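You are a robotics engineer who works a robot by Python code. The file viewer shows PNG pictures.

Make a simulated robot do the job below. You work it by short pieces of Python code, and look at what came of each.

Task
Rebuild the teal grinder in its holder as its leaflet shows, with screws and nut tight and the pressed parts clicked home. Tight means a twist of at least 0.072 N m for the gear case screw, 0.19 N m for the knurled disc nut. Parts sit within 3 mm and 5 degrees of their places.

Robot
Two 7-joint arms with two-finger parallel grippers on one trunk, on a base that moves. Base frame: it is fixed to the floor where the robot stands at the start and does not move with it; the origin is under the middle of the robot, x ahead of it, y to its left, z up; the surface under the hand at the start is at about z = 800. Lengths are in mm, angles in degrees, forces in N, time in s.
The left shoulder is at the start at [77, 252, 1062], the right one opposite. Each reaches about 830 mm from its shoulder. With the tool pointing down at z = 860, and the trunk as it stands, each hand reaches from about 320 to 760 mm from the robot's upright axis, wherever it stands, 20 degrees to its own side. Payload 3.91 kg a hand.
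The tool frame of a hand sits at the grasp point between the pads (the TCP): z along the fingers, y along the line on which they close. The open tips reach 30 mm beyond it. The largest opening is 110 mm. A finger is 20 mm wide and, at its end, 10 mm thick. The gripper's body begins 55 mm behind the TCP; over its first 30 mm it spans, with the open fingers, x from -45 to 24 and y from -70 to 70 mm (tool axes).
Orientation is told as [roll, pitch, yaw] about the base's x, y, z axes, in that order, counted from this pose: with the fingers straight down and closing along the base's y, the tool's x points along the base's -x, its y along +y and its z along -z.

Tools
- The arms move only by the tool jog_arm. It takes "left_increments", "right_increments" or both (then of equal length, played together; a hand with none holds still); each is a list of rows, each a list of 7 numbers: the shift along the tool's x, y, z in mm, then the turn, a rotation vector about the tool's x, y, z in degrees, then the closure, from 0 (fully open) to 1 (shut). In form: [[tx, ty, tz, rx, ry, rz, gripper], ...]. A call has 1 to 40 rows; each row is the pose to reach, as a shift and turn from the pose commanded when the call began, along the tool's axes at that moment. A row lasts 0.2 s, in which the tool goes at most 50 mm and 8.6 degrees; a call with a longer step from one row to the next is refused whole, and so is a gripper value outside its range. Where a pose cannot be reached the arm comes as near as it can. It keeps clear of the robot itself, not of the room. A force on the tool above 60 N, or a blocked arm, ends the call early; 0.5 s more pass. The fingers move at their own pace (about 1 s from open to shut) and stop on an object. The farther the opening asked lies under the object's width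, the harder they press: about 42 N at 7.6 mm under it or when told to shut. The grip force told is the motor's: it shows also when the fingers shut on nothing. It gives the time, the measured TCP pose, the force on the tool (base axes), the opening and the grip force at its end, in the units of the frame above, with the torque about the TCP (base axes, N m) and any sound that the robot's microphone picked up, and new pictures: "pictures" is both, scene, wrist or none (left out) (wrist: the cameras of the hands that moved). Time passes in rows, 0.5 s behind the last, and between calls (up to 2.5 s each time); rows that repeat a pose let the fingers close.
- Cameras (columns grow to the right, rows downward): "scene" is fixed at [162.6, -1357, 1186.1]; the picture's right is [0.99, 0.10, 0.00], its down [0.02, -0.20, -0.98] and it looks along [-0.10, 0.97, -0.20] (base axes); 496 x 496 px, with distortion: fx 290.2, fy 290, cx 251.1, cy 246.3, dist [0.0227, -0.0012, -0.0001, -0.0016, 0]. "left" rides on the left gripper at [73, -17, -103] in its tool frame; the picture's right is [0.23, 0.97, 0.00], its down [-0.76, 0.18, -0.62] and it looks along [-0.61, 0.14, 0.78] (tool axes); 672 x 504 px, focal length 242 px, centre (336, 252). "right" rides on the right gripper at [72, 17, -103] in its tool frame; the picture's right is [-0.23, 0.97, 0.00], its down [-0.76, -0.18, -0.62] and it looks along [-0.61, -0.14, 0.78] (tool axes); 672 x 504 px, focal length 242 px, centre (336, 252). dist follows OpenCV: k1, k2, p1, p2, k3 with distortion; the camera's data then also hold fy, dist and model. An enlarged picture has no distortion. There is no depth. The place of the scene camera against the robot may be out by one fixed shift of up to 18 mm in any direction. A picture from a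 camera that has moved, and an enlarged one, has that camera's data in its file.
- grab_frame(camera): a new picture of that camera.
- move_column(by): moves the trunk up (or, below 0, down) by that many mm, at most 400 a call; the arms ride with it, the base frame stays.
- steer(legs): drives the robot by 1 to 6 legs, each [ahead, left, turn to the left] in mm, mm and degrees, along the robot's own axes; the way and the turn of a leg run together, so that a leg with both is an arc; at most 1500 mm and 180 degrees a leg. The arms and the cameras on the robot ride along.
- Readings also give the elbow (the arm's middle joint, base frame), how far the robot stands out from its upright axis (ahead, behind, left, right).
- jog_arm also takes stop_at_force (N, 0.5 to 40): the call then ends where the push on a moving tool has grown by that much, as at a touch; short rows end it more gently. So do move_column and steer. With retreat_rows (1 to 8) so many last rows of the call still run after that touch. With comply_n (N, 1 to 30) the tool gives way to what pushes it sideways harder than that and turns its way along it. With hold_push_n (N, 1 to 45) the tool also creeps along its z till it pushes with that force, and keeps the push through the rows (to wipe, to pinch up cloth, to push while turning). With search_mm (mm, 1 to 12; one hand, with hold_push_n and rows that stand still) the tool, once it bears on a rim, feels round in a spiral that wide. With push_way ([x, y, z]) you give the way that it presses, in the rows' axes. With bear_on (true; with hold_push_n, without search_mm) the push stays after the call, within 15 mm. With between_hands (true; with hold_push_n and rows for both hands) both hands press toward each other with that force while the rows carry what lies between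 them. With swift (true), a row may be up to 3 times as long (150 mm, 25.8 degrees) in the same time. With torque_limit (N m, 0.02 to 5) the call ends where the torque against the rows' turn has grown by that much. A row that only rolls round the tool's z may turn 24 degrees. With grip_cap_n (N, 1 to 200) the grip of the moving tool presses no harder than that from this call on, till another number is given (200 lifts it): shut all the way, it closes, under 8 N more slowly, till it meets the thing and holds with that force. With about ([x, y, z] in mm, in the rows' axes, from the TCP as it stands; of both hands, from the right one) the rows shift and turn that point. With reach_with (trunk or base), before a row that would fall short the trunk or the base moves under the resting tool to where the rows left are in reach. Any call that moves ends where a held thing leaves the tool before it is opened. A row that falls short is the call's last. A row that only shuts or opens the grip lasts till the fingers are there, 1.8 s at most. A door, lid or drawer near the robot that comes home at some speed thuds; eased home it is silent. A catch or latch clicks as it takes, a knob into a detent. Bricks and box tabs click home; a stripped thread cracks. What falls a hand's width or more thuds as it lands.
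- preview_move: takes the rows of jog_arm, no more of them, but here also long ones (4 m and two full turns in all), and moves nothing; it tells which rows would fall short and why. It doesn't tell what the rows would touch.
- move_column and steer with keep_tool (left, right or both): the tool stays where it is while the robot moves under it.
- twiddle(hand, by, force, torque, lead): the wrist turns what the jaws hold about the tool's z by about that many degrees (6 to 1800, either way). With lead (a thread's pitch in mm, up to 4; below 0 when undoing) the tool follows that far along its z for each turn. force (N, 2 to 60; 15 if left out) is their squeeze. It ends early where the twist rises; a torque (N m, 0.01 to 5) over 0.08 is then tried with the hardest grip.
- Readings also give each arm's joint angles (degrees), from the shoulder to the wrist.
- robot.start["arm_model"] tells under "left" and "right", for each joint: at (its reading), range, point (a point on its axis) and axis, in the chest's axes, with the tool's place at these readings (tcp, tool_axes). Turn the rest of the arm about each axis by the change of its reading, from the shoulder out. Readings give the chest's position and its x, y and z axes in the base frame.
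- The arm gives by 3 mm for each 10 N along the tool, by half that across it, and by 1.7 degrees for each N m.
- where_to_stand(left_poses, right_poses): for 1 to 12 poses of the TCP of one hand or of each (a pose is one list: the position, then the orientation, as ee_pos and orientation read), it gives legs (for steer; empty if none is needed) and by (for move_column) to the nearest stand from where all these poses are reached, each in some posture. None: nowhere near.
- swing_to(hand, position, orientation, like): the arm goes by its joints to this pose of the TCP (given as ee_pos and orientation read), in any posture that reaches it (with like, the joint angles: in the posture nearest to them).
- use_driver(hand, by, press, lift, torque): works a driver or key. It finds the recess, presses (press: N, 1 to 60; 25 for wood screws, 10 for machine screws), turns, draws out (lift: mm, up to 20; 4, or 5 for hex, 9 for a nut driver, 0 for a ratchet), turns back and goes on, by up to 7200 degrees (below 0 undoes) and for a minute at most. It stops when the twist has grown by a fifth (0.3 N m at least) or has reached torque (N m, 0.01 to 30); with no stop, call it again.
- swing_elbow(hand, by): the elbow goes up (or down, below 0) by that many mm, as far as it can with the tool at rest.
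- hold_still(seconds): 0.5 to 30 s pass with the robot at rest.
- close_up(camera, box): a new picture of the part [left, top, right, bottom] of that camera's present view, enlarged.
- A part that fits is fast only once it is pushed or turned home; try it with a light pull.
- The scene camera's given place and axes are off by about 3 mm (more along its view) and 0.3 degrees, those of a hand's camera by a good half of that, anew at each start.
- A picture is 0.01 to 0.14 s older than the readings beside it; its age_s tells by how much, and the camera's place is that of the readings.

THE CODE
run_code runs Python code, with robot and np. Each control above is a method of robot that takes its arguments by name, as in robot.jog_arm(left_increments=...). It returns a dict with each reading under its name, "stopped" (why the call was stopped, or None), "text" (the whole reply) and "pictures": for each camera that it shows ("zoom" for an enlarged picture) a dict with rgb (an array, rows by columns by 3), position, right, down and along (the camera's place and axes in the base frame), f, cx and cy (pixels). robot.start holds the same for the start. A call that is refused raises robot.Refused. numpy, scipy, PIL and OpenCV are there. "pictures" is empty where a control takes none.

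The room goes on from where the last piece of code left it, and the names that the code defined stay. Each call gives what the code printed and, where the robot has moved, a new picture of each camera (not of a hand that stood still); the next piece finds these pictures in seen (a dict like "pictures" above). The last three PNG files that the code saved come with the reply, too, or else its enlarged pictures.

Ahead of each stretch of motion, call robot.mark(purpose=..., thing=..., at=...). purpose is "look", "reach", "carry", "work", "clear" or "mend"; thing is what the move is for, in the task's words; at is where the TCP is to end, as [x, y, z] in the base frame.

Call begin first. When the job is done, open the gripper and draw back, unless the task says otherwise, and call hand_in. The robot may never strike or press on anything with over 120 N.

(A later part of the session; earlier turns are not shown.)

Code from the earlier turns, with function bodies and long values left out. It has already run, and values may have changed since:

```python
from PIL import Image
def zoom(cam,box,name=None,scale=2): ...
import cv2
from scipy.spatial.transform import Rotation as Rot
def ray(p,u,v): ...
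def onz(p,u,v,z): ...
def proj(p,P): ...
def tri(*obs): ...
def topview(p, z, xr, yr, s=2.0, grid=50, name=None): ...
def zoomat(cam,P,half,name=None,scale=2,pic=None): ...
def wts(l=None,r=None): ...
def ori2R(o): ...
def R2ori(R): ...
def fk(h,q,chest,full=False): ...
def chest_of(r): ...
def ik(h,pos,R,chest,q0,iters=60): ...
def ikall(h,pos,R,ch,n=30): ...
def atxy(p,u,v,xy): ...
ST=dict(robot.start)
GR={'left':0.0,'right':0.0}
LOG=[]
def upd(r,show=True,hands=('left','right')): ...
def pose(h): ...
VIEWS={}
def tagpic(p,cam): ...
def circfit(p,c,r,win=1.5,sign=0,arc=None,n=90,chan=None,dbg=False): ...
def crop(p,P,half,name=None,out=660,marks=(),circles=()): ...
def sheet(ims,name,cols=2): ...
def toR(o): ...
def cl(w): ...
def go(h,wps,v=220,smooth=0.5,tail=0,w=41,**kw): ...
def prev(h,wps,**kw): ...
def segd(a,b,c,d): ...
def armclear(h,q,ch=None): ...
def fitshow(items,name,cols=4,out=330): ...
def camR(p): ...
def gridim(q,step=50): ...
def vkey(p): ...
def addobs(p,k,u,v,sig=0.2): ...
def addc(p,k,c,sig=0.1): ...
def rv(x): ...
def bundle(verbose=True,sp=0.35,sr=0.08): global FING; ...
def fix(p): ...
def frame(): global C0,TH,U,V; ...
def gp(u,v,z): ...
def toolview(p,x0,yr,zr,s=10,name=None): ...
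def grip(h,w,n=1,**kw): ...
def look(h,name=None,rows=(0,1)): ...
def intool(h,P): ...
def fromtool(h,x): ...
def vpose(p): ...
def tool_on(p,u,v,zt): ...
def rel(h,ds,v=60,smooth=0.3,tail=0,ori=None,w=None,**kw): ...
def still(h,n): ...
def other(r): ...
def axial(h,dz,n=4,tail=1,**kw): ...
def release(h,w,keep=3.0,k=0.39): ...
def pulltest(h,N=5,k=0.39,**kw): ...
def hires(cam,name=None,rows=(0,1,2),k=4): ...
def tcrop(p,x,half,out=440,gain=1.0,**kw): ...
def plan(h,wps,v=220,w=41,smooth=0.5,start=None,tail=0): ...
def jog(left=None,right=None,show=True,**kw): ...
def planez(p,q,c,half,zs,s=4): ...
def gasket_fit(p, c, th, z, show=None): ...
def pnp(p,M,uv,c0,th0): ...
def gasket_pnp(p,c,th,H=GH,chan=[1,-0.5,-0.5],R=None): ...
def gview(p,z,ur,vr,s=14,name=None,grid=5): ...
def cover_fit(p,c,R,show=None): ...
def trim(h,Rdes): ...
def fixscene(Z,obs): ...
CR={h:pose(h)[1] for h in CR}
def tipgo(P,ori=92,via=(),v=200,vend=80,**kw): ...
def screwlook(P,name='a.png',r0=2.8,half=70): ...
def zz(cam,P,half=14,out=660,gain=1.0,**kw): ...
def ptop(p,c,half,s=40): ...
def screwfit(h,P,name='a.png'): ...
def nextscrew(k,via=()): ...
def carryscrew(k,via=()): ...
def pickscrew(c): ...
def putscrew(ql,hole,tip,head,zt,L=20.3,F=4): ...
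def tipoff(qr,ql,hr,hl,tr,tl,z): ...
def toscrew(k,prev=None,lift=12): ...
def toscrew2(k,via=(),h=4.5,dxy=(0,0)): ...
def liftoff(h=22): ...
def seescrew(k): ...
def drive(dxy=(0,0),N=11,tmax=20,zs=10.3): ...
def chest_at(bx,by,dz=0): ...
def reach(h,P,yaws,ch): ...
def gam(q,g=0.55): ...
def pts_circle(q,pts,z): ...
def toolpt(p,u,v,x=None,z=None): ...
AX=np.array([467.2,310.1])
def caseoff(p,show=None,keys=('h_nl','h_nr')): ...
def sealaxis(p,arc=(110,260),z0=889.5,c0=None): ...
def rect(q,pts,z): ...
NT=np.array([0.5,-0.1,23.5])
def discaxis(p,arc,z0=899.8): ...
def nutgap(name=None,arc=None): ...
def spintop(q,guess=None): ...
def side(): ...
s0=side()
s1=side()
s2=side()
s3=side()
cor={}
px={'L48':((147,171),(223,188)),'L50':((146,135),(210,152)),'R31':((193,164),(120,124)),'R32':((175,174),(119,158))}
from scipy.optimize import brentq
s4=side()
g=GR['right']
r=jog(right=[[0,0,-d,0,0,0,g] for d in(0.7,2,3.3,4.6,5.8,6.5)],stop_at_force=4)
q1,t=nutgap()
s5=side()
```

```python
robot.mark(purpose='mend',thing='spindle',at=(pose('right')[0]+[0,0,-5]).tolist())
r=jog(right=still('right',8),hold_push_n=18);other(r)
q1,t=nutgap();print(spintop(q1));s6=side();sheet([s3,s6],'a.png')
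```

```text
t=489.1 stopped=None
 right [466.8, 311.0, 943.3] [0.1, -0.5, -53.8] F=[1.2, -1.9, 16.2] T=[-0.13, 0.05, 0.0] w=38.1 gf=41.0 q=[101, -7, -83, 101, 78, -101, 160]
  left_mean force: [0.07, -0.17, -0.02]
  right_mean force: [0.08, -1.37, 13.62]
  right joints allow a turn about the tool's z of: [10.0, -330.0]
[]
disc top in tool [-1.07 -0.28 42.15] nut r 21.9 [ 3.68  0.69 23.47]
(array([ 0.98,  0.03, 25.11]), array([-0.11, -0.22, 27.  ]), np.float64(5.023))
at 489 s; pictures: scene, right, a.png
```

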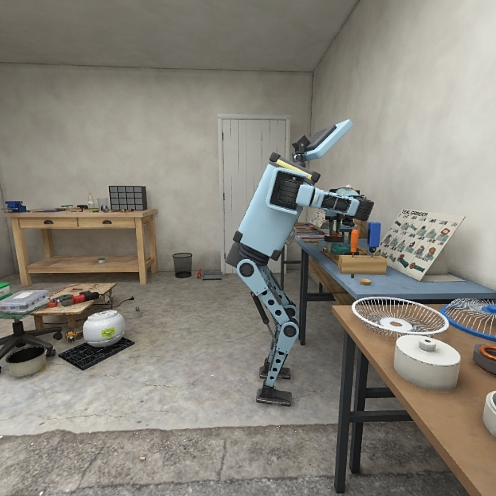

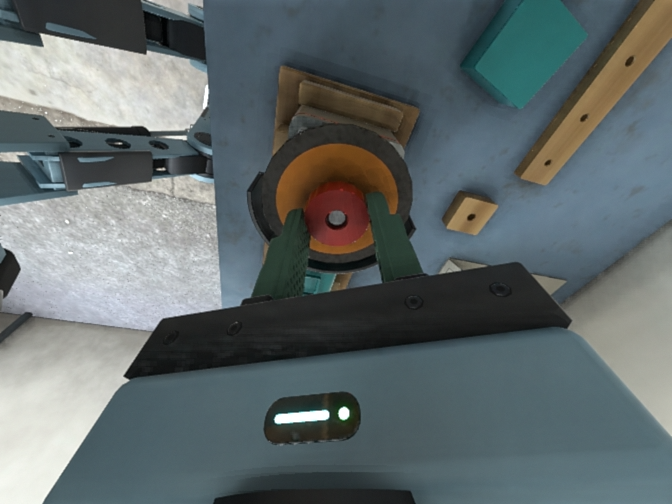

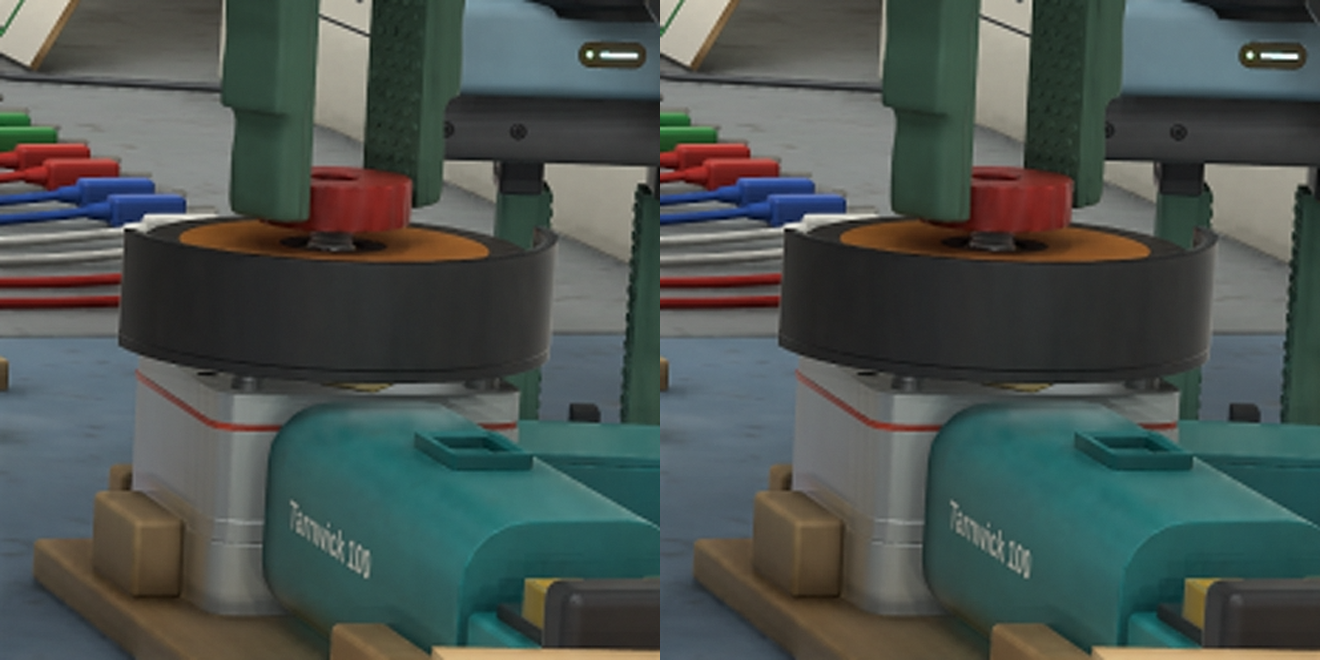

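```python
for t in LOG:
    if t and t.startswith('time') and 8<float(t.split('\n')[0].split(':')[1])<100: print(' | '.join(l.replace('left_','L').replace('right_','R') for l in t.split('\n') if l.startswith(('time','left_ee','left_con','left_gripper_w','heard','right_ee','right_con')))[:230],'STOP' if 'stopped' in t else '')
for k in('R30','R31','R32'):
    v=VIEWS[k];t,R=vpose(v);cs=circfit(v,t+R@np.array([0.3,-0.15,27.0]),4.95,win=0.8,sign=-1);print(k,(R.T@(cs[0]-t)).round(2),round(cs[1],3))
ims=[]
for k in('L4','L6','L7','L8','L9','L10'):
    ims.append(crop(VIEWS[k],np.r_[AX,835],260,out=440))
sheet(ims,'a.png',cols=3)
```

```text
time: 8.5 | Lee_pos: [523.9, 550.3, 1072.3] | Lcontact_force: [0.1, -0.1, -1.1] | Lgripper_width: 110.0 | Ree_pos: [630.9, -237.8, 894.5] | Rcontact_force: [0.7, -0.3, -0.4] 
time: 14.3 | Lee_pos: [601.8, 185.2, 989.7] | Lcontact_force: [-0.2, 0.2, 0.0] | Lgripper_width: 110.0 | Ree_pos: [630.9, -237.8, 894.9] | Rcontact_force: [-0.5, -0.1, 0.3] 
time: 16.7 | Lee_pos: [607.5, 143.7, 837.1] | Lcontact_force: [-0.9, -0.5, 0.6] | Lgripper_width: 29.7 | Ree_pos: [630.9, -237.8, 894.6] | Rcontact_force: [0.1, -0.2, 0.4] 
time: 17.3 | Lee_pos: [607.6, 143.8, 836.9] | Lcontact_force: [0.0, 0.6, 0.5] | Lgripper_width: 14.8 | Ree_pos: [630.9, -237.8, 894.6] | Rcontact_force: [0.8, -0.5, -0.2] 
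time: 19.9 | Lee_pos: [465.4, 308.5, 895.3] | Lcontact_force: [-0.7, 0.0, -0.7] | Lgripper_width: 14.7 | Ree_pos: [630.8, -237.7, 894.5] | Rcontact_force: [0.1, 0.3, -0.3] 
time: 21.7 | Lee_pos: [466.9, 310.5, 868.4] | Lcontact_force: [-1.7, 2.2, 4.6] | Lgripper_width: 14.7 | Ree_pos: [630.8, -237.6, 894.7] | Rcontact_force: [-0.4, -0.1, 0.5] 
time: 23.1 | Lee_pos: [467.3, 309.8, 868.5] | Lcontact_force: [-1.9, 3.7, 23.5] | Lgripper_width: 14.7 | Ree_pos: [629.1, -236.0, 895.1] | Rcontact_force: [0.2, 0.3, 0.0] 
time: 24.7 | Lee_pos: [467.4, 309.7, 868.5] | Lcontact_force: [-1.9, 7.7, 41.5] | Lgripper_width: 14.7 | Ree_pos: [629.3, -237.6, 896.0] | Rcontact_force: [0.4, 0.7, 0.4] 
time: 25.3 | Lee_pos: [467.4, 309.7, 868.5] | Lcontact_force: [-1.2, 6.1, 34.9] | Lgripper_width: 14.7 | Ree_pos: [629.4, -237.7, 896.1] | Rcontact_force: [0.6, 0.4, 0.6] 
time: 26.6 | Lee_pos: [467.5, 309.7, 868.5] | Lcontact_force: [-1.5, 0.3, 5.0] | Lgripper_width: 14.7 | Ree_pos: [631.1, -238.2, 895.8] | Rcontact_force: [0.0, 0.4, 0.1] 
time: 27.7 | Lee_pos: [466.9, 309.4, 871.1] | Lcontact_force: [-2.1, -0.1, -1.2] | Lgripper_width: 14.7 | Ree_pos: [631.3, -238.0, 895.4] | Rcontact_force: [0.0, -0.6, -0.3] 
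time: 29.1 | Lee_pos: [467.0, 309.7, 868.1] | Lcontact_force: [-1.1, 0.7, 2.7] | Lgripper_width: 14.7 | Ree_pos: [630.3, -237.3, 895.4] | Rcontact_force: [-0.3, -0.5, -0.4] 
time: 30.7 | Lee_pos: [466.9, 309.6, 868.1] | Lcontact_force: [-1.8, 5.2, 32.1] | Lgripper_width: 14.7 | Ree_pos: [628.9, -237.0, 895.9] | Rcontact_force: [-0.3, -0.2, -0.1] 
time: 31.8 | Lee_pos: [467.3, 309.5, 868.1] | Lcontact_force: [1.4, 0.4, 2.7] | Lgripper_width: 24.4 | Ree_pos: [630.0, -237.2, 897.1] | Rcontact_force: [0.1, -0.2, -0.1] 
time: 34.4 | Lee_pos: [626.4, 312.5, 890.8] | Lcontact_force: [1.4, -0.6, 0.1] | Lgripper_width: 29.5 | Ree_pos: [630.0, -237.1, 896.9] | Rcontact_force: [-0.3, 0.9, 0.6] 
time: 34.9 | Lee_pos: [625.9, 312.3, 890.8] | Lcontact_force: [0.6, 0.0, 0.2] | Lgripper_width: 11.0 | Ree_pos: [632.0, -237.8, 894.7] | Rcontact_force: [0.4, 0.0, 0.1] 
time: 37.5 | Lee_pos: [466.8, 308.4, 943.6] | Lcontact_force: [0.1, 0.3, -1.0] | Lgripper_width: 10.9 | Ree_pos: [631.9, -237.8, 894.7] | Rcontact_force: [0.4, 0.3, 0.5] 
time: 39.3 | Lee_pos: [467.3, 309.4, 919.6] | Lcontact_force: [-1.4, 1.7, 3.4] | Lgripper_width: 10.9 | Ree_pos: [631.7, -237.8, 894.7] | Rcontact_force: [0.4, 0.0, -0.3] | heard: snap 
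time: 40.6 | Lee_pos: [467.3, 309.3, 919.6] | Lcontact_force: [-3.5, 3.1, 23.0] | Lgripper_width: 10.9 | Ree_pos: [629.0, -237.2, 895.8] | Rcontact_force: [-0.2, -0.1, -0.5] 
time: 41.9 | Lee_pos: [467.5, 309.5, 919.6] | Lcontact_force: [-1.4, -0.8, -7.3] | Lgripper_width: 10.9 | Ree_pos: [631.1, -237.6, 895.8] | Rcontact_force: [0.0, 0.6, 1.0] 
time: 42.7 | Lee_pos: [468.2, 310.4, 919.4] | Lcontact_force: [0.2, 0.6, -0.4] | Lgripper_width: 29.9 | Ree_pos: [630.8, -237.5, 895.3] | Rcontact_force: [-0.9, -0.1, 1.5] 
time: 46.4 | Lee_pos: [428.9, 519.3, 984.4] | Lcontact_force: [0.4, -0.8, -0.7] | Lgripper_width: 100.0 | Ree_pos: [630.7, -237.5, 895.3] | Rcontact_force: [0.3, 0.1, -0.5] 
time: 48.3 | Lee_pos: [429.0, 518.9, 984.5] | Lcontact_force: [-1.0, 0.0, -0.1] | Lgripper_width: 100.0 | Ree_pos: [631.4, -239.7, 838.9] | Rcontact_force: [-0.6, 0.1, -0.2] 
time: 48.9 | Lee_pos: [429.0, 518.9, 984.5] | Lcontact_force: [0.1, -0.3, 0.7] | Lgripper_width: 100.0 | Ree_pos: [631.4, -239.5, 838.9] | Rcontact_force: [0.1, 0.5, -0.2] 
time: 53.9 | Lee_pos: [429.1, 519.4, 984.8] | Lcontact_force: [-0.4, -0.2, 0.1] | Lgripper_width: 100.0 | Ree_pos: [466.3, 307.8, 965.4] | Rcontact_force: [0.0, -0.3, -2.0] 
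time: 57.7 | Lee_pos: [429.9, 518.5, 984.6] | Lcontact_force: [0.2, 0.6, -0.2] | Lgripper_width: 100.0 | Ree_pos: [465.9, 308.9, 887.3] | Rcontact_force: [2.5, -0.6, 7.0] 
time: 58.9 | Lee_pos: [429.3, 518.2, 984.8] | Lcontact_force: [0.4, -0.3, 0.0] | Lgripper_width: 100.0 | Ree_pos: [465.9, 309.0, 886.9] | Rcontact_force: [3.1, -3.2, 25.9] 
time: 60.0 | Lee_pos: [429.8, 518.7, 985.2] | Lcontact_force: [0.2, -0.2, 0.3] | Lgripper_width: 100.0 | Ree_pos: [465.9, 309.8, 889.3] | Rcontact_force: [0.4, -1.0, 7.2] 
time: 65.2 | Lee_pos: [428.7, 519.1, 983.7] | Lcontact_force: [1.3, 0.6, 0.0] | Lgripper_width: 100.0 | Ree_pos: [548.9, -265.9, 840.5] | Rcontact_force: [-0.3, 0.4, -0.5] 
time: 66.1 | Lee_pos: [428.7, 519.1, 983.7] | Lcontact_force: [0.1, -0.2, 0.5] | Lgripper_width: 100.0 | Ree_pos: [553.9, -265.0, 831.3] | Rcontact_force: [-0.4, -0.4, 0.0] 
time: 66.9 | Lee_pos: [428.7, 519.1, 983.7] | Lcontact_force: [-0.1, -0.4, 0.3] | Lgripper_width: 100.0 | Ree_pos: [553.9, -264.9, 831.2] | Rcontact_force: [0.7, 0.2, 0.7] 
time: 71.8 | Lee_pos: [428.7, 519.1, 983.7] | Lcontact_force: [0.0, -0.4, 0.3] | Lgripper_width: 100.0 | Ree_pos: [462.3, 308.7, 963.5] | Rcontact_force: [0.2, -0.4, 0.3] 
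time: 73.6 | Lee_pos: [428.6, 519.0, 983.8] | Lcontact_force: [-0.3, -0.9, -0.5] | Lgripper_width: 100.0 | Ree_pos: [468.7, 310.0, 950.3] | Rcontact_force: [0.8, 0.7, 0.2] STOP
time: 77.0 | Lee_pos: [428.6, 519.1, 983.8] | Lcontact_force: [-0.2, -0.1, -0.5] | Lgripper_width: 100.0 | Ree_pos: [466.5, 309.9, 901.9] | Rcontact_force: [-0.2, -0.6, 1.6] STOP
time: 78.0 | Lee_pos: [428.3, 518.9, 983.8] | Lcontact_force: [-0.5, 0.1, 0.6] | Lgripper_width: 100.0 | Ree_pos: [466.7, 309.9, 901.9] | Rcontact_force: [-0.6, -1.4, 12.4] 
time: 79.3 | Lee_pos: [428.7, 519.1, 983.8] | Lcontact_force: [-0.2, -0.3, 0.0] | Lgripper_width: 100.0 | Ree_pos: [466.8, 309.9, 902.0] | Rcontact_force: [0.8, 0.8, -0.6] 
time: 83.1 | Lee_pos: [411.9, 465.2, 840.5] | Lcontact_force: [0.7, -0.1, 0.6] | Lgripper_width: 100.0 | Ree_pos: [569.6, -44.6, 1072.9] | Rcontact_force: [0.1, 0.2, 0.6] 
time: 85.0 | Lee_pos: [412.6, 465.4, 830.3] | Lcontact_force: [-0.3, 0.0, 0.2] | Lgripper_width: 90.3 | Ree_pos: [569.4, -44.6, 1072.9] | Rcontact_force: [-0.6, 0.2, -0.2] STOP
time: 86.2 | Lee_pos: [412.7, 465.5, 830.3] | Lcontact_force: [1.3, -0.2, 0.3] | Lgripper_width: 81.8 | Ree_pos: [569.5, -44.6, 1072.9] | Rcontact_force: [-0.1, -0.6, 0.4] 
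time: 90.5 | Lee_pos: [466.2, 317.1, 907.5] | Lcontact_force: [1.1, -0.3, -0.1] | Lgripper_width: 81.8 | Ree_pos: [569.5, -44.5, 1072.9] | Rcontact_force: [0.1, 0.2, 1.3] 
time: 92.5 | Lee_pos: [466.7, 316.3, 896.1] | Lcontact_force: [0.0, 0.3, 0.6] | Lgripper_width: 81.8 | Ree_pos: [569.5, -44.6, 1072.9] | Rcontact_force: [-0.3, -0.4, 0.0] STOP
time: 94.0 | Lee_pos: [466.9, 316.7, 896.0] | Lcontact_force: [0.3, -0.5, -0.2] | Lgripper_width: 81.8 | Ree_pos: [569.4, -44.6, 1072.9] | Rcontact_force: [0.7, -0.5, 0.3] STOP
time: 96.5 | Lee_pos: [464.6, 318.2, 891.4] | Lcontact_force: [1.2, -2.6, 1.2] | Lgripper_width: 81.8 | Ree_pos: [569.5, -44.9, 1072.9] | Rcontact_force: [0.7, 0.3, 0.5] STOP
time: 97.0 | Lee_pos: [466.2, 319.3, 892.1] | Lcontact_force: [0.6, 0.1, -0.6] | Lgripper_width: 97.8 | Ree_pos: [569.5, -44.5, 1073.0] | Rcontact_force: [-0.4, 0.1, -0.4] 
R30 [ 0.61 -0.09 27.  ] 4.981
R31 [ 0.44 -0.13 27.  ] 5.028
R32 [-1.0e-02 -2.0e-01  2.7e+01] 5.06
at 489 s; pictures: a.png
```

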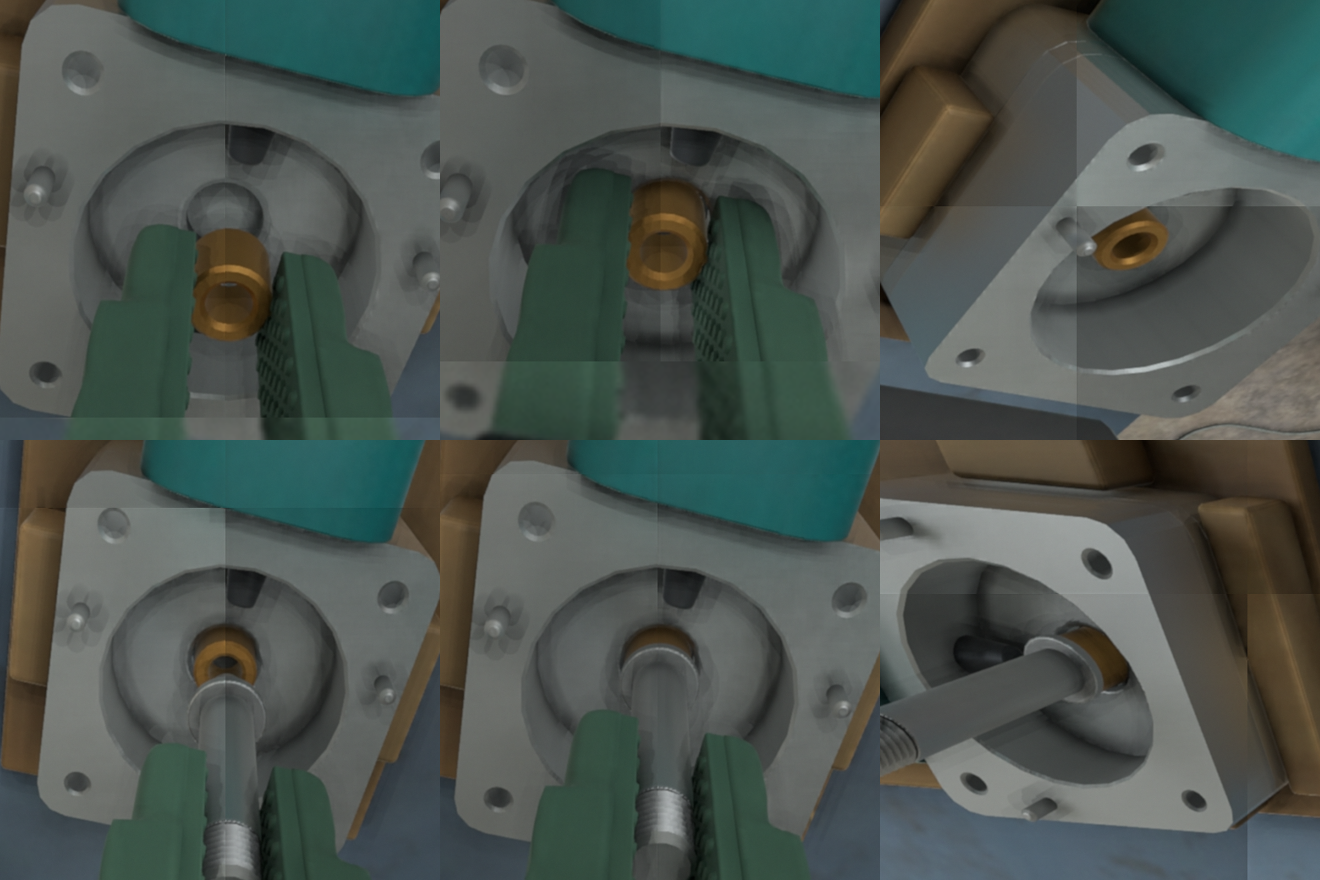

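```python
def shift(a,b,box):
    l,t,r_,bt=box;A=a.astype(np.float32);B=b.astype(np.float32)
    T=A[t:bt,l:r_];S=B[t-22:bt+22,l-8:r_+8]
    m=cv2.matchTemplate(S,T,cv2.TM_CCOEFF_NORMED);j,i=np.unravel_index(m.argmax(),m.shape)
    def par(y0,y1,y2): return 0.5*(y0-y2)/(y0-2*y1+y2)
    dy=j-22+(par(m[j-1,i],m[j,i],m[j+1,i]) if 0<j<m.shape[0]-1 else 0);return round(-dy/3.9,2),i-8
for n,s in enumerate([s0,s1,s2,s3,s4,s5,s6]):
    print(n,'nut',shift(s0,s,(318,160,408,200)),'nut bottom',shift(s0,s,(362,208,410,229)),'disc L',shift(s0,s,(172,228,250,248)),'disc R',shift(s0,s,(440,228,500,254)),'guard',shift(s0,s,(115,300,250,385)))
sheet([s0[140:300,200:500],s2[140:300,200:500],s3[140:300,200:500],s5[140:300,200:500]],'a.png')
im=Image.open('a.png');im.resize((im.width*2,im.height*2),Image.BICUBIC).save('a.png')
```

```text
0 nut (np.float64(0.0), np.int64(0)) nut bottom (np.float64(0.0), np.int64(0)) disc L (np.float64(-0.0), np.int64(0)) disc R (np.float64(0.0), np.int64(0)) guard (np.float64(-0.0), np.int64(0))
1 nut (np.float64(0.35), np.int64(0)) nut bottom (np.float64(0.19), np.int64(0)) disc L (np.float64(0.02), np.int64(0)) disc R (np.float64(0.0), np.int64(0)) guard (np.float64(0.0), np.int64(0))
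2 nut (np.float64(2.54), np.int64(2)) nut bottom (np.float64(3.64), np.int64(1)) disc L (np.float64(0.43), np.int64(-3)) disc R (np.float64(0.99), np.int64(0)) guard (np.float64(0.0), np.int64(0))
3 nut (np.float64(0.0), np.int64(-1)) nut bottom (np.float64(0.79), np.int64(-2)) disc L (np.float64(0.57), np.int64(-6)) disc R (np.float64(1.2), np.int64(-3)) guard (np.float64(0.01), np.int64(-1))
4 nut (np.float64(4.17), np.int64(0)) nut bottom (np.float64(5.41), np.int64(0)) disc L (np.float64(2.01), np.int64(-5)) disc R (np.float64(2.49), np.int64(0)) guard (np.float64(0.02), np.int64(-1))
5 nut (np.float64(4.24), np.int64(1)) nut bottom (np.float64(5.49), np.int64(1)) disc L (np.float64(2.08), np.int64(-4)) disc R (np.float64(2.59), np.int64(1)) guard (np.float64(0.01), np.int64(-1))
6 nut (np.float64(0.02), np.int64(-1)) nut bottom (np.float64(1.07), np.int64(0)) disc L (np.float64(0.52), np.int64(-5)) disc R (np.float64(1.23), np.int64(-3)) guard (np.float64(0.01), np.int64(-1))
at 489 s; pictures: a.png
```

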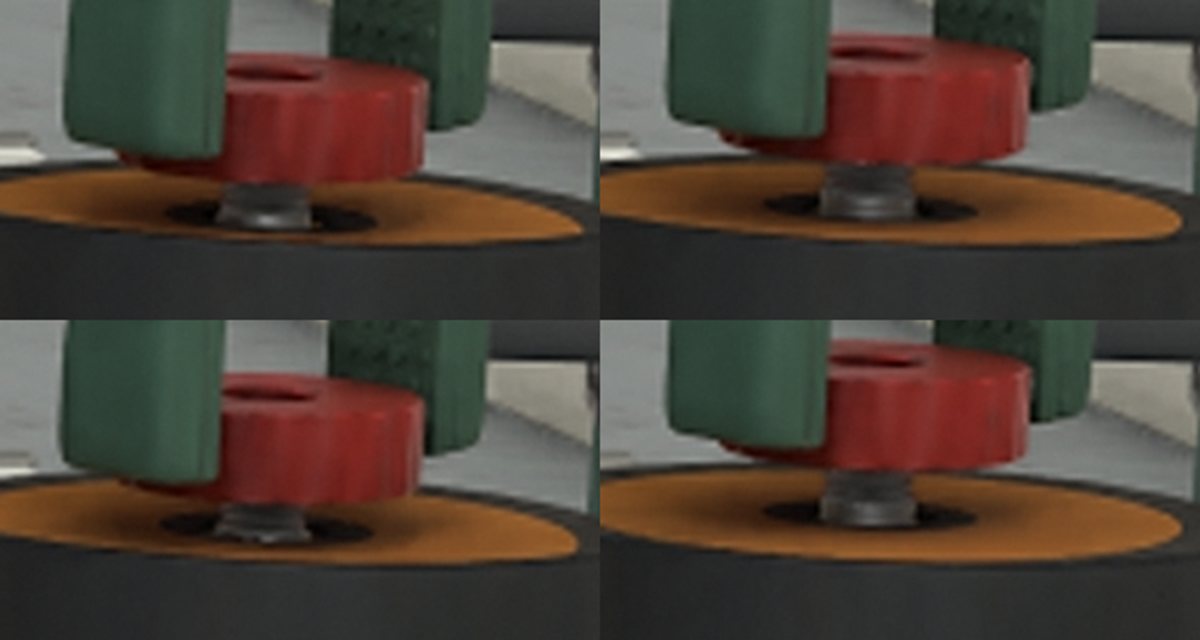

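```python
robot.mark(purpose='mend',thing='bearing',at=(pose('right')[0]+[0,0,-12]).tolist())
r=release('right',48,keep=2)
r=jog(right=still('right',10),hold_push_n=20);other(r)
pr=look('right','R33',rows=(0,1));D=discaxis(pr,(26,226));print(intool('right',D[3]))
s7=side();print('nut',shift(s0,s7,(330,160,400,200)),'disc L',shift(s0,s7,(172,228,215,248)),'disc R',shift(s0,s7,(460,228,500,254)));sheet([s0,s7],'a.png')
```

```text
t=490.0 stopped=None
 right [465.6, 309.5, 941.1] [0.0, -0.3, -53.8] F=[0.2, -0.5, 0.4] T=[-0.05, -0.03, -0.02] w=47.9 gf=0.0 q=[101, -6, -83, 102, 78, -101, 160]
  right joints allow a turn about the tool's z of: [10.0, -330.0]
[]
t=492.2 stopped=None
 right [466.2, 311.0, 934.0] [0.1, 0.0, -53.6] F=[-1.7, -0.3, 19.5] T=[-0.02, 0.06, -0.02] w=47.9 gf=0.1 q=[100, -6, -84, 101, 77, -100, 159]
  left_mean force: [0.01, 0.12, 0.06]
  right_mean force: [-1.31, -0.61, 15.38]
  right joints allow a turn about the tool's z of: [10.0, -330.0]
  heard: snap
['heard: snap']
[-1.62089947  0.44900967 32.81129412]
nut (np.float64(-0.03), np.int64(8)) disc L (np.float64(-0.04), np.int64(-3)) disc R (np.float64(-0.05), np.int64(-2))
at 492 s; pictures: scene, right, a.png
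```

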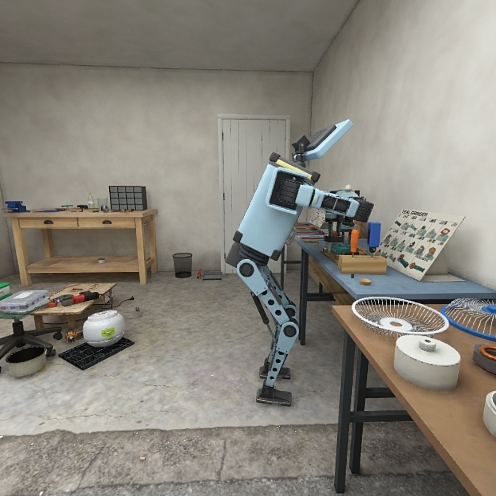

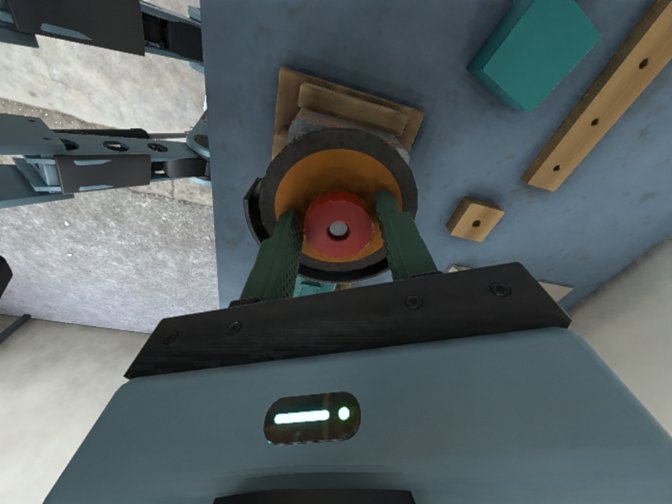

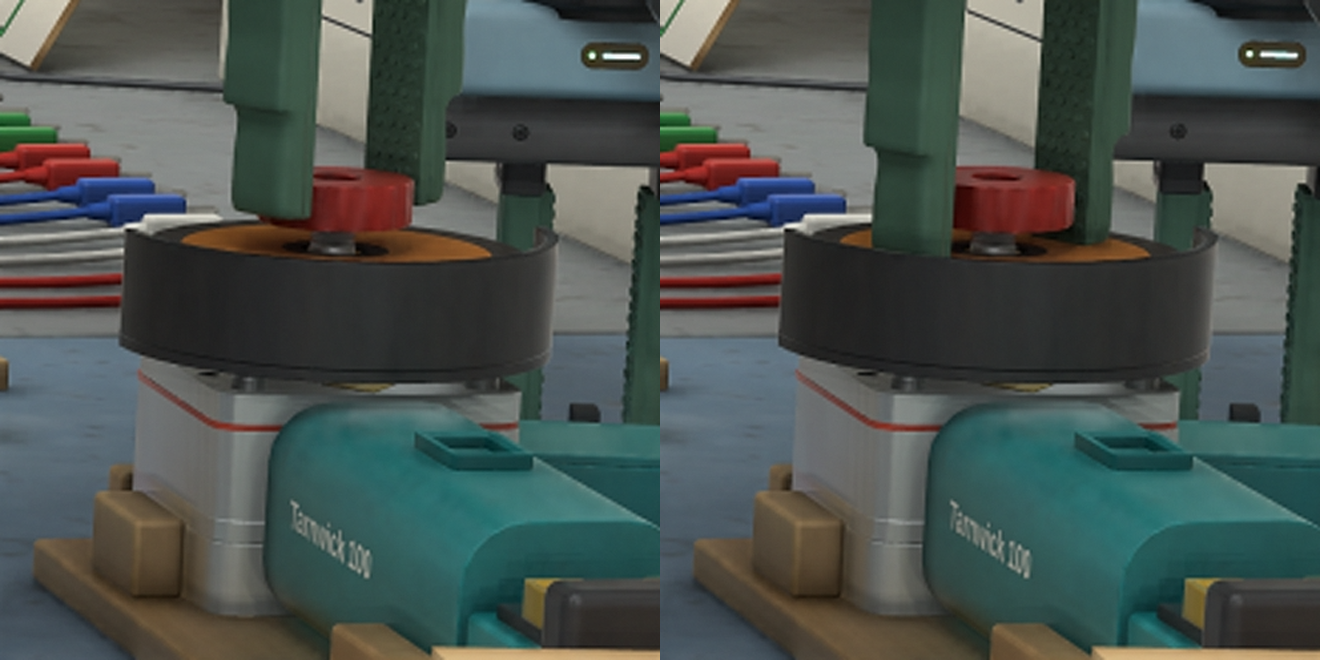

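```python
robot.mark(purpose='mend',thing='knurled disc nut',at=[466.5,310.5,944.5])
Rt=trim('right',-53.7);g=GR['right'];rv_=np.degrees(Rot.from_matrix(CR['right'].T@Rt).as_rotvec())
r=jog(right=[[-0.1*f,0.55*f,-18.3*f,*(rv_*f).round(3).tolist(),cl(46)] for f in(.15,.5,.85,1,1)]);other(r)
def nutc(q):
    best=None
    cs=circfit(q,fromtool('right',[0,0,23.5]),7.0,win=1.6,sign=0,arc=None)
    return cs,intool('right',cs[0]).round(2)
q=zz('right',fromtool('right',NT),44,gain=1.2);yaw=ST['right_orientation'][2]
cn=circfit(q,fromtool('right',[0,0,23.5]),19.65,win=2.5,chan=(-1,2,0),arc=(yaw-75,yaw+75));print(cn,intool('right',cn[0]));print(spintop(q));gridim(q,110);sheet([q],'a.png',cols=1)
```

```text
t=493.5 stopped=None
 right [467.3, 309.6, 943.8] [-0.1, -0.2, -53.9] F=[-1.0, 0.9, -0.1] T=[-0.01, 0.02, -0.03] w=46.1 gf=0.0 q=[101, -6, -83, 102, 78, -102, 160]
  right joints allow a turn about the tool's z of: [10.0, -330.0]
[]
(array([467.32628096, 309.08527315, 920.30017896]), np.float64(19.75548044056549), 0.02559692074004942) [-0.34934642 -0.24102272 23.50164012]
(array([7.500e-01, 2.000e-02, 2.508e+01]), array([-0.36, -0.23, 27.  ]), np.float64(5.024))
at 494 s; pictures: scene, right, a.png
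```

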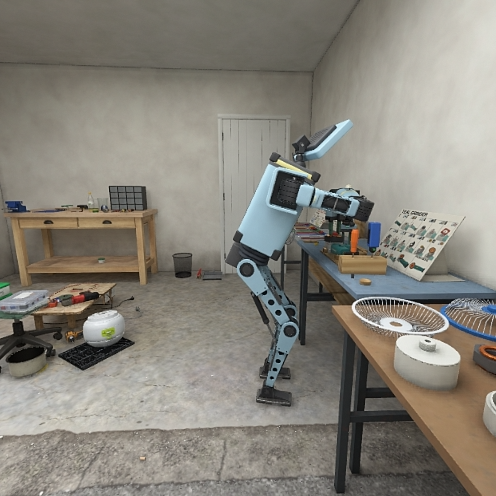

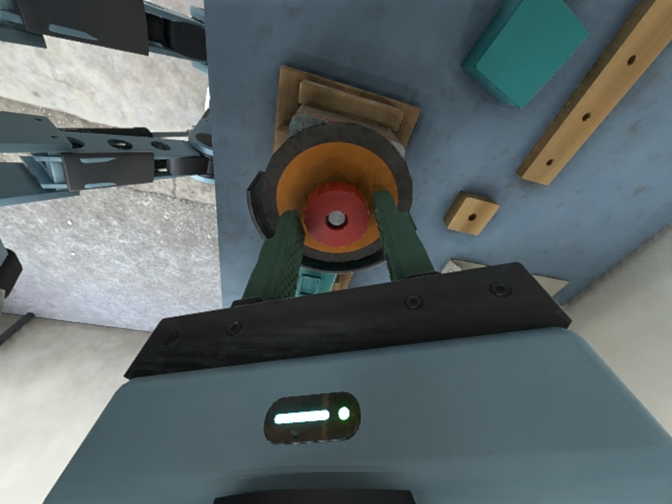

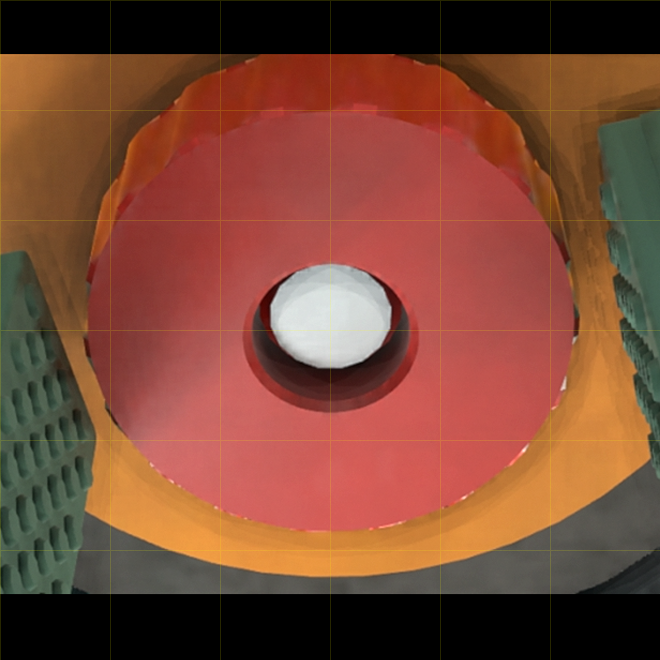

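```python
robot.mark(purpose='mend',thing='knurled disc nut',at=pose('right')[0].tolist())
r=jog(right=[[0,0,0,0,0,0,cl(28)]],grip_cap_n=25);other(r)
qa=zz('right',fromtool('right',NT),40,gain=1.2);print(spintop(qa))
g=GR['right'];an=[3,10,22]+list(range(38,263,16))+[273,279]
r=jog(right=[[0,0,0,0,0,-a,g] for a in an],hold_push_n=7);other(r)
qb,t=nutgap();print(spintop(qb));s8=side();print('nut',shift(s0,s8,(330,160,400,200)));sheet([qa,qb,s0,s8],'a.png')
```

```text
t=494.4 stopped=None
 right [467.0, 309.0, 943.3] [-0.1, -0.2, -53.9] F=[0.1, 0.0, 1.6] T=[0.03, 0.01, 0.0] w=38.6 gf=25.4 q=[101, -6, -83, 102, 78, -101, 160]
  left_mean force: [0.07, 0.17, -0.22]
  right_mean force: [-0.02, -0.01, -0.08]
  right joints allow a turn about the tool's z of: [10.0, -330.0]
[]
(array([ 7.600e-01, -1.000e-02,  2.436e+01]), array([-0.78, -0.36, 27.  ]), np.float64(5.052))
t=498.8 stopped=None
 right [467.0, 310.4, 943.7] [0.2, -0.1, -135.2] F=[0.0, -0.8, 6.9] T=[0.08, 0.03, -0.03] w=38.3 gf=24.4 q=[109, -6, -90, 102, 85, -92, -117]
  right joints allow a turn about the tool's z of: [290.0, -50.0]
  heard: snap
['heard: snap']
disc top in tool [-0.63  0.15 42.95] nut r 19.58 [-0.21 -0.95 23.5 ]
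(array([ 0.25,  0.09, 24.76]), array([-1.06, -0.2 , 27.  ]), np.float64(5.036))
nut (np.float64(0.89), np.int64(8))
at 499 s; pictures: scene, right, a.png
```

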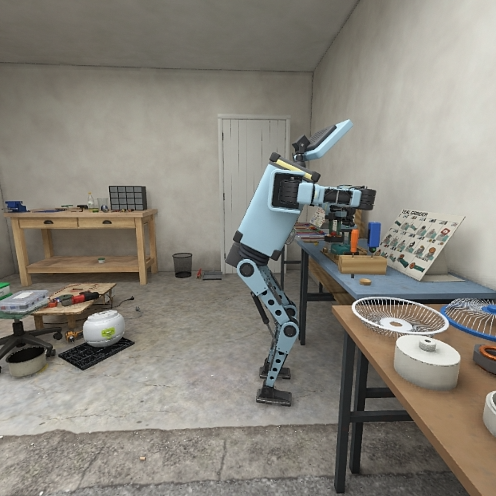

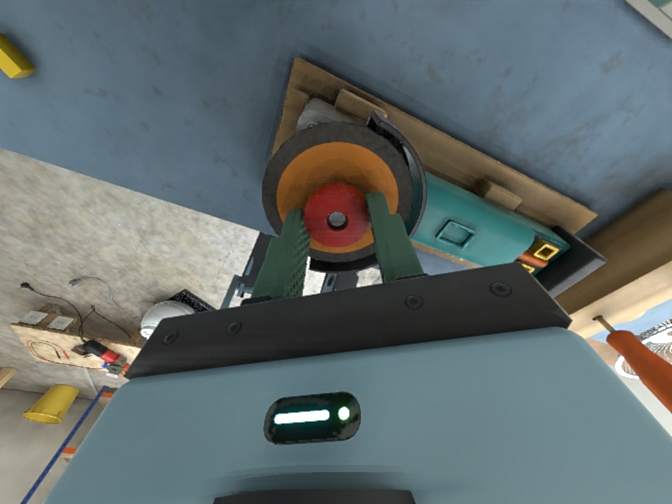

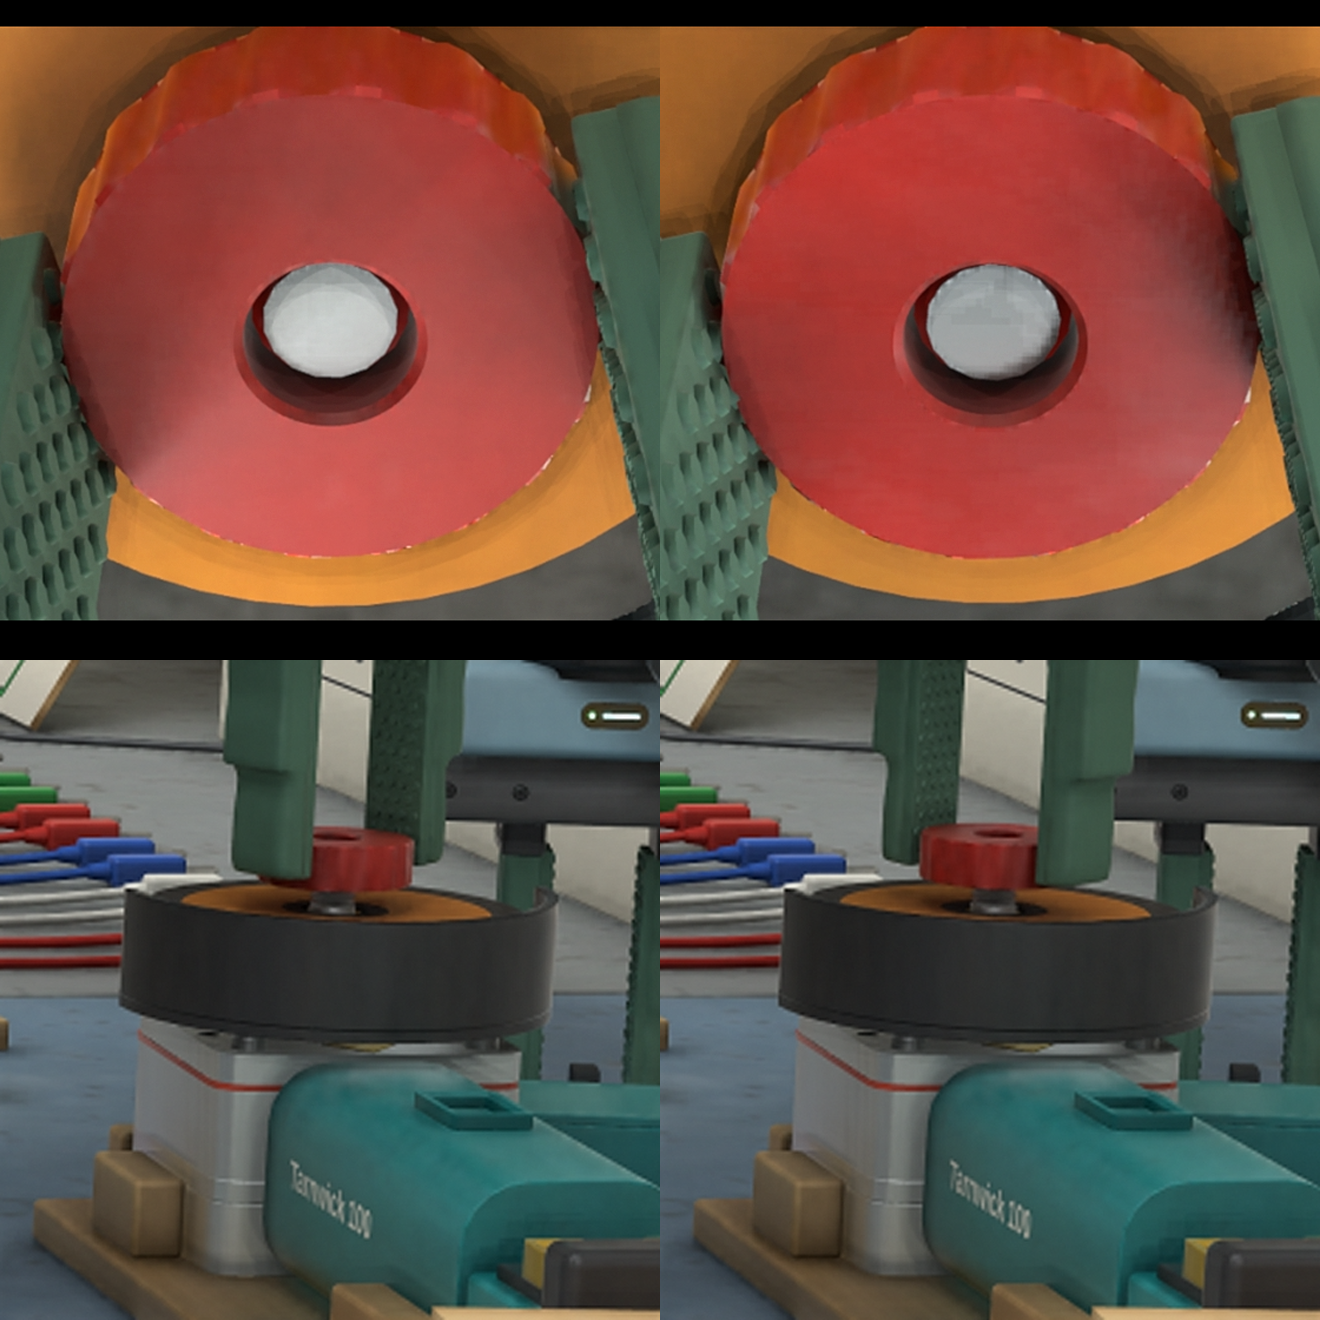

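```python
robot.mark(purpose='work',thing='knurled disc nut',at=pose('right')[0].tolist())
g=GR['right'];an=[2,7,15]+list(range(25,146,10))+[152,155]
r=jog(right=[[0,0,0,0,0,a,g] for a in an],hold_push_n=8,torque_limit=0.15);other(r)
qc,t=nutgap();print(spintop(qc));s9=side();print('nut',shift(s0,s9,(330,160,400,200)));sheet([qb,qc,s8,s9],'a.png')
```

```text
t=502.8 stopped=None
 right [466.0, 309.2, 942.2] [-0.1, -0.2, 70.4] F=[0.8, 2.1, 6.4] T=[0.0, -0.05, -0.01] w=38.3 gf=25.0 q=[100, -6, -82, 102, 77, -102, 35]
  right joints allow a turn about the tool's z of: [140.0, -210.0]
  heard: pop
['heard: pop']
disc top in tool [-0.54 -0.53 41.76] nut r 19.98 [-0.63 -0.3  23.5 ]
(array([ 0.74, -0.  , 23.77]), array([-1.15, -0.43, 27.01]), np.float64(5.075))
nut (np.float64(-0.22), np.int64(-1))
at 503 s; pictures: scene, right, a.png
```

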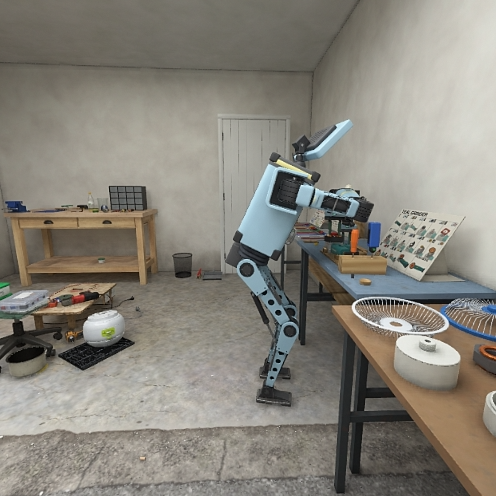

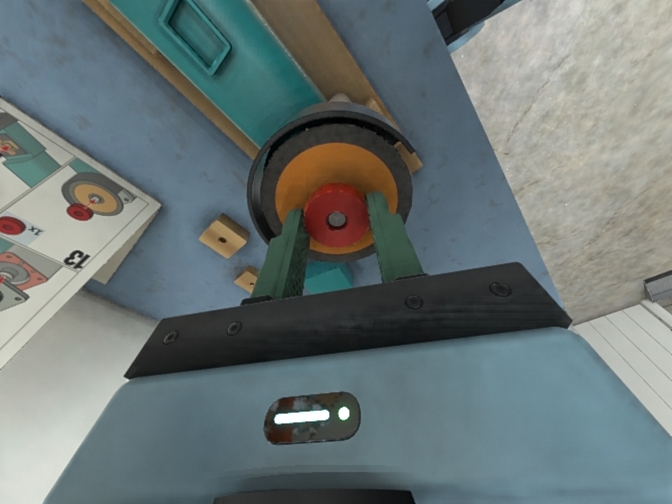

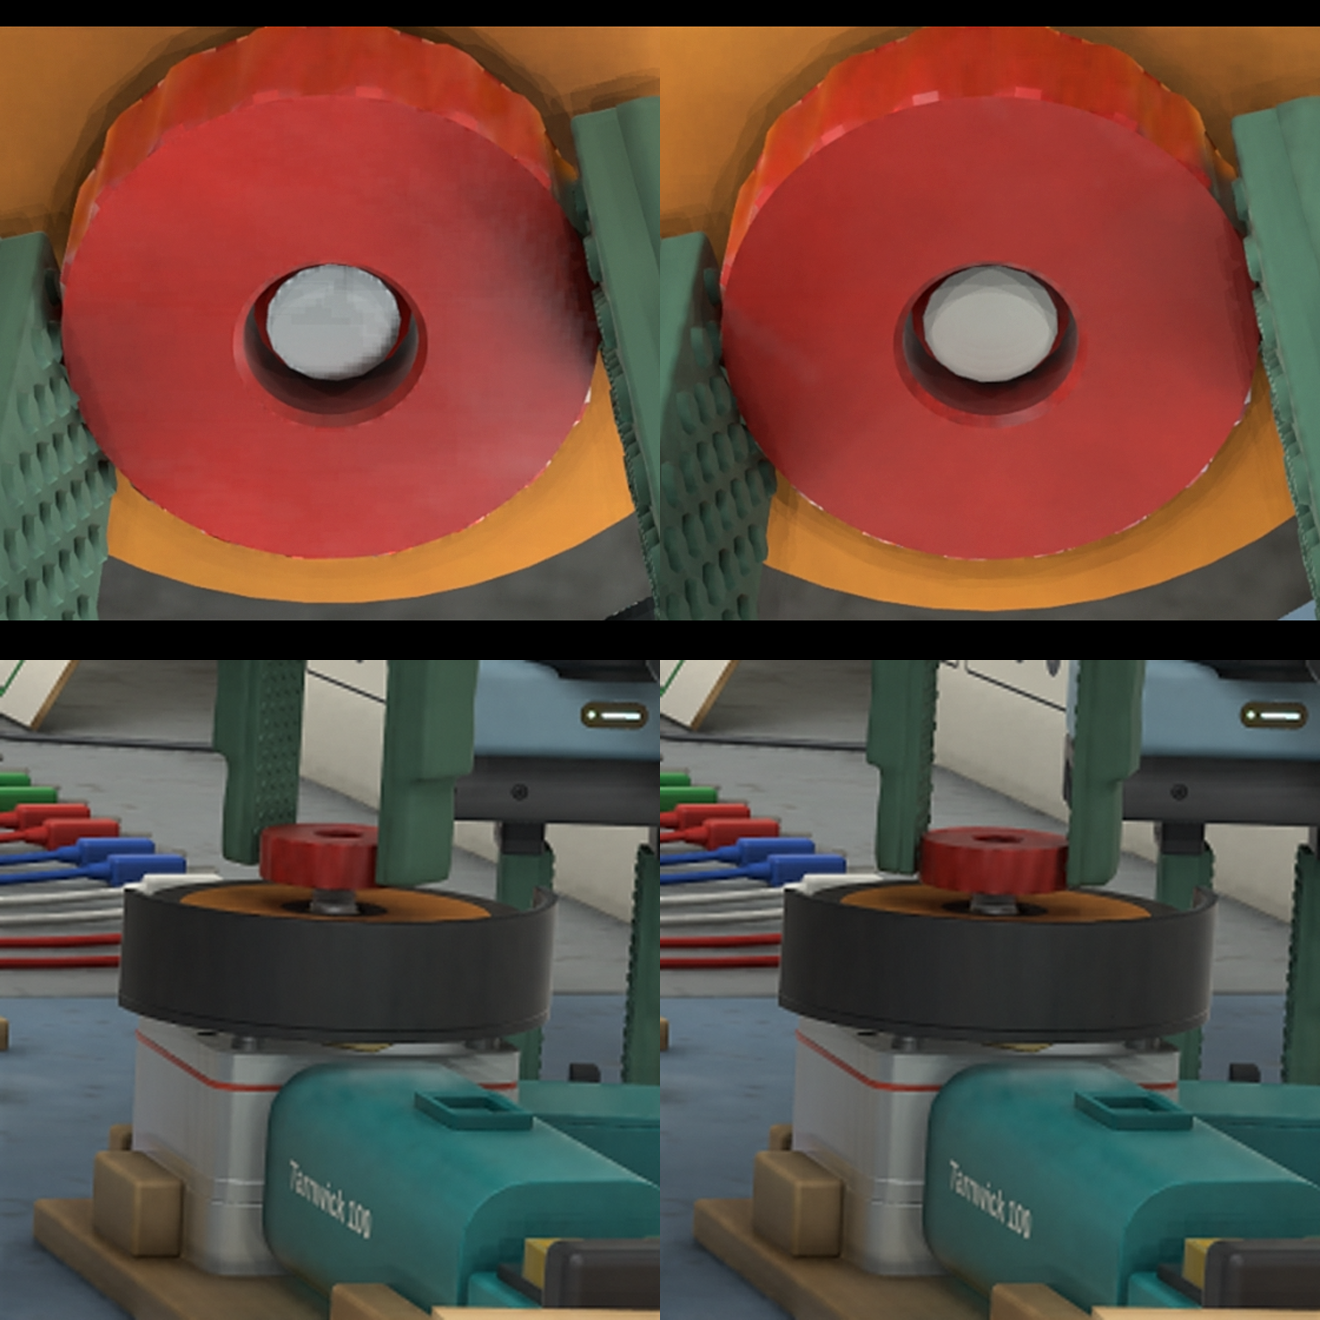

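```python
g=GR['right'];an=[3,10,22,36,50,64,78,92,106,118,125]
r=jog(right=[[0,0,0,0,0,a,g] for a in an],hold_push_n=8,torque_limit=0.15);other(r)
qd,t=nutgap();print(spintop(qd));s10=side();print('nut',shift(s9,s10,(320,160,365,200)),shift(s0,s10,(318,160,408,200)))
def big(q): return cv2.resize(q['im'][220:440,220:440],(660,660),interpolation=cv2.INTER_CUBIC)
sheet([big(qc),big(qd),s9,s10],'a.png')
```

```text
t=505.4 stopped=None
 right [465.9, 308.8, 941.7] [-0.2, -0.2, -54.7] F=[0.2, -0.2, 7.9] T=[-0.04, -0.01, 0.04] w=38.3 gf=24.5 q=[86, -10, -72, 102, 64, -116, 155]
  right joints allow a turn about the tool's z of: [10.0, -330.0]
[]
disc top in tool [-1.19  0.   41.19] nut r 20.93 [ 0.92 -0.07 23.5 ]
(array([8.700e-01, 1.000e-02, 2.311e+01]), array([-1.41, -0.5 , 27.01]), np.float64(5.102))
nut (np.float64(-0.27), np.int64(-3)) (np.float64(-0.74), np.int64(1))
at 505 s; pictures: scene, right, a.png
```

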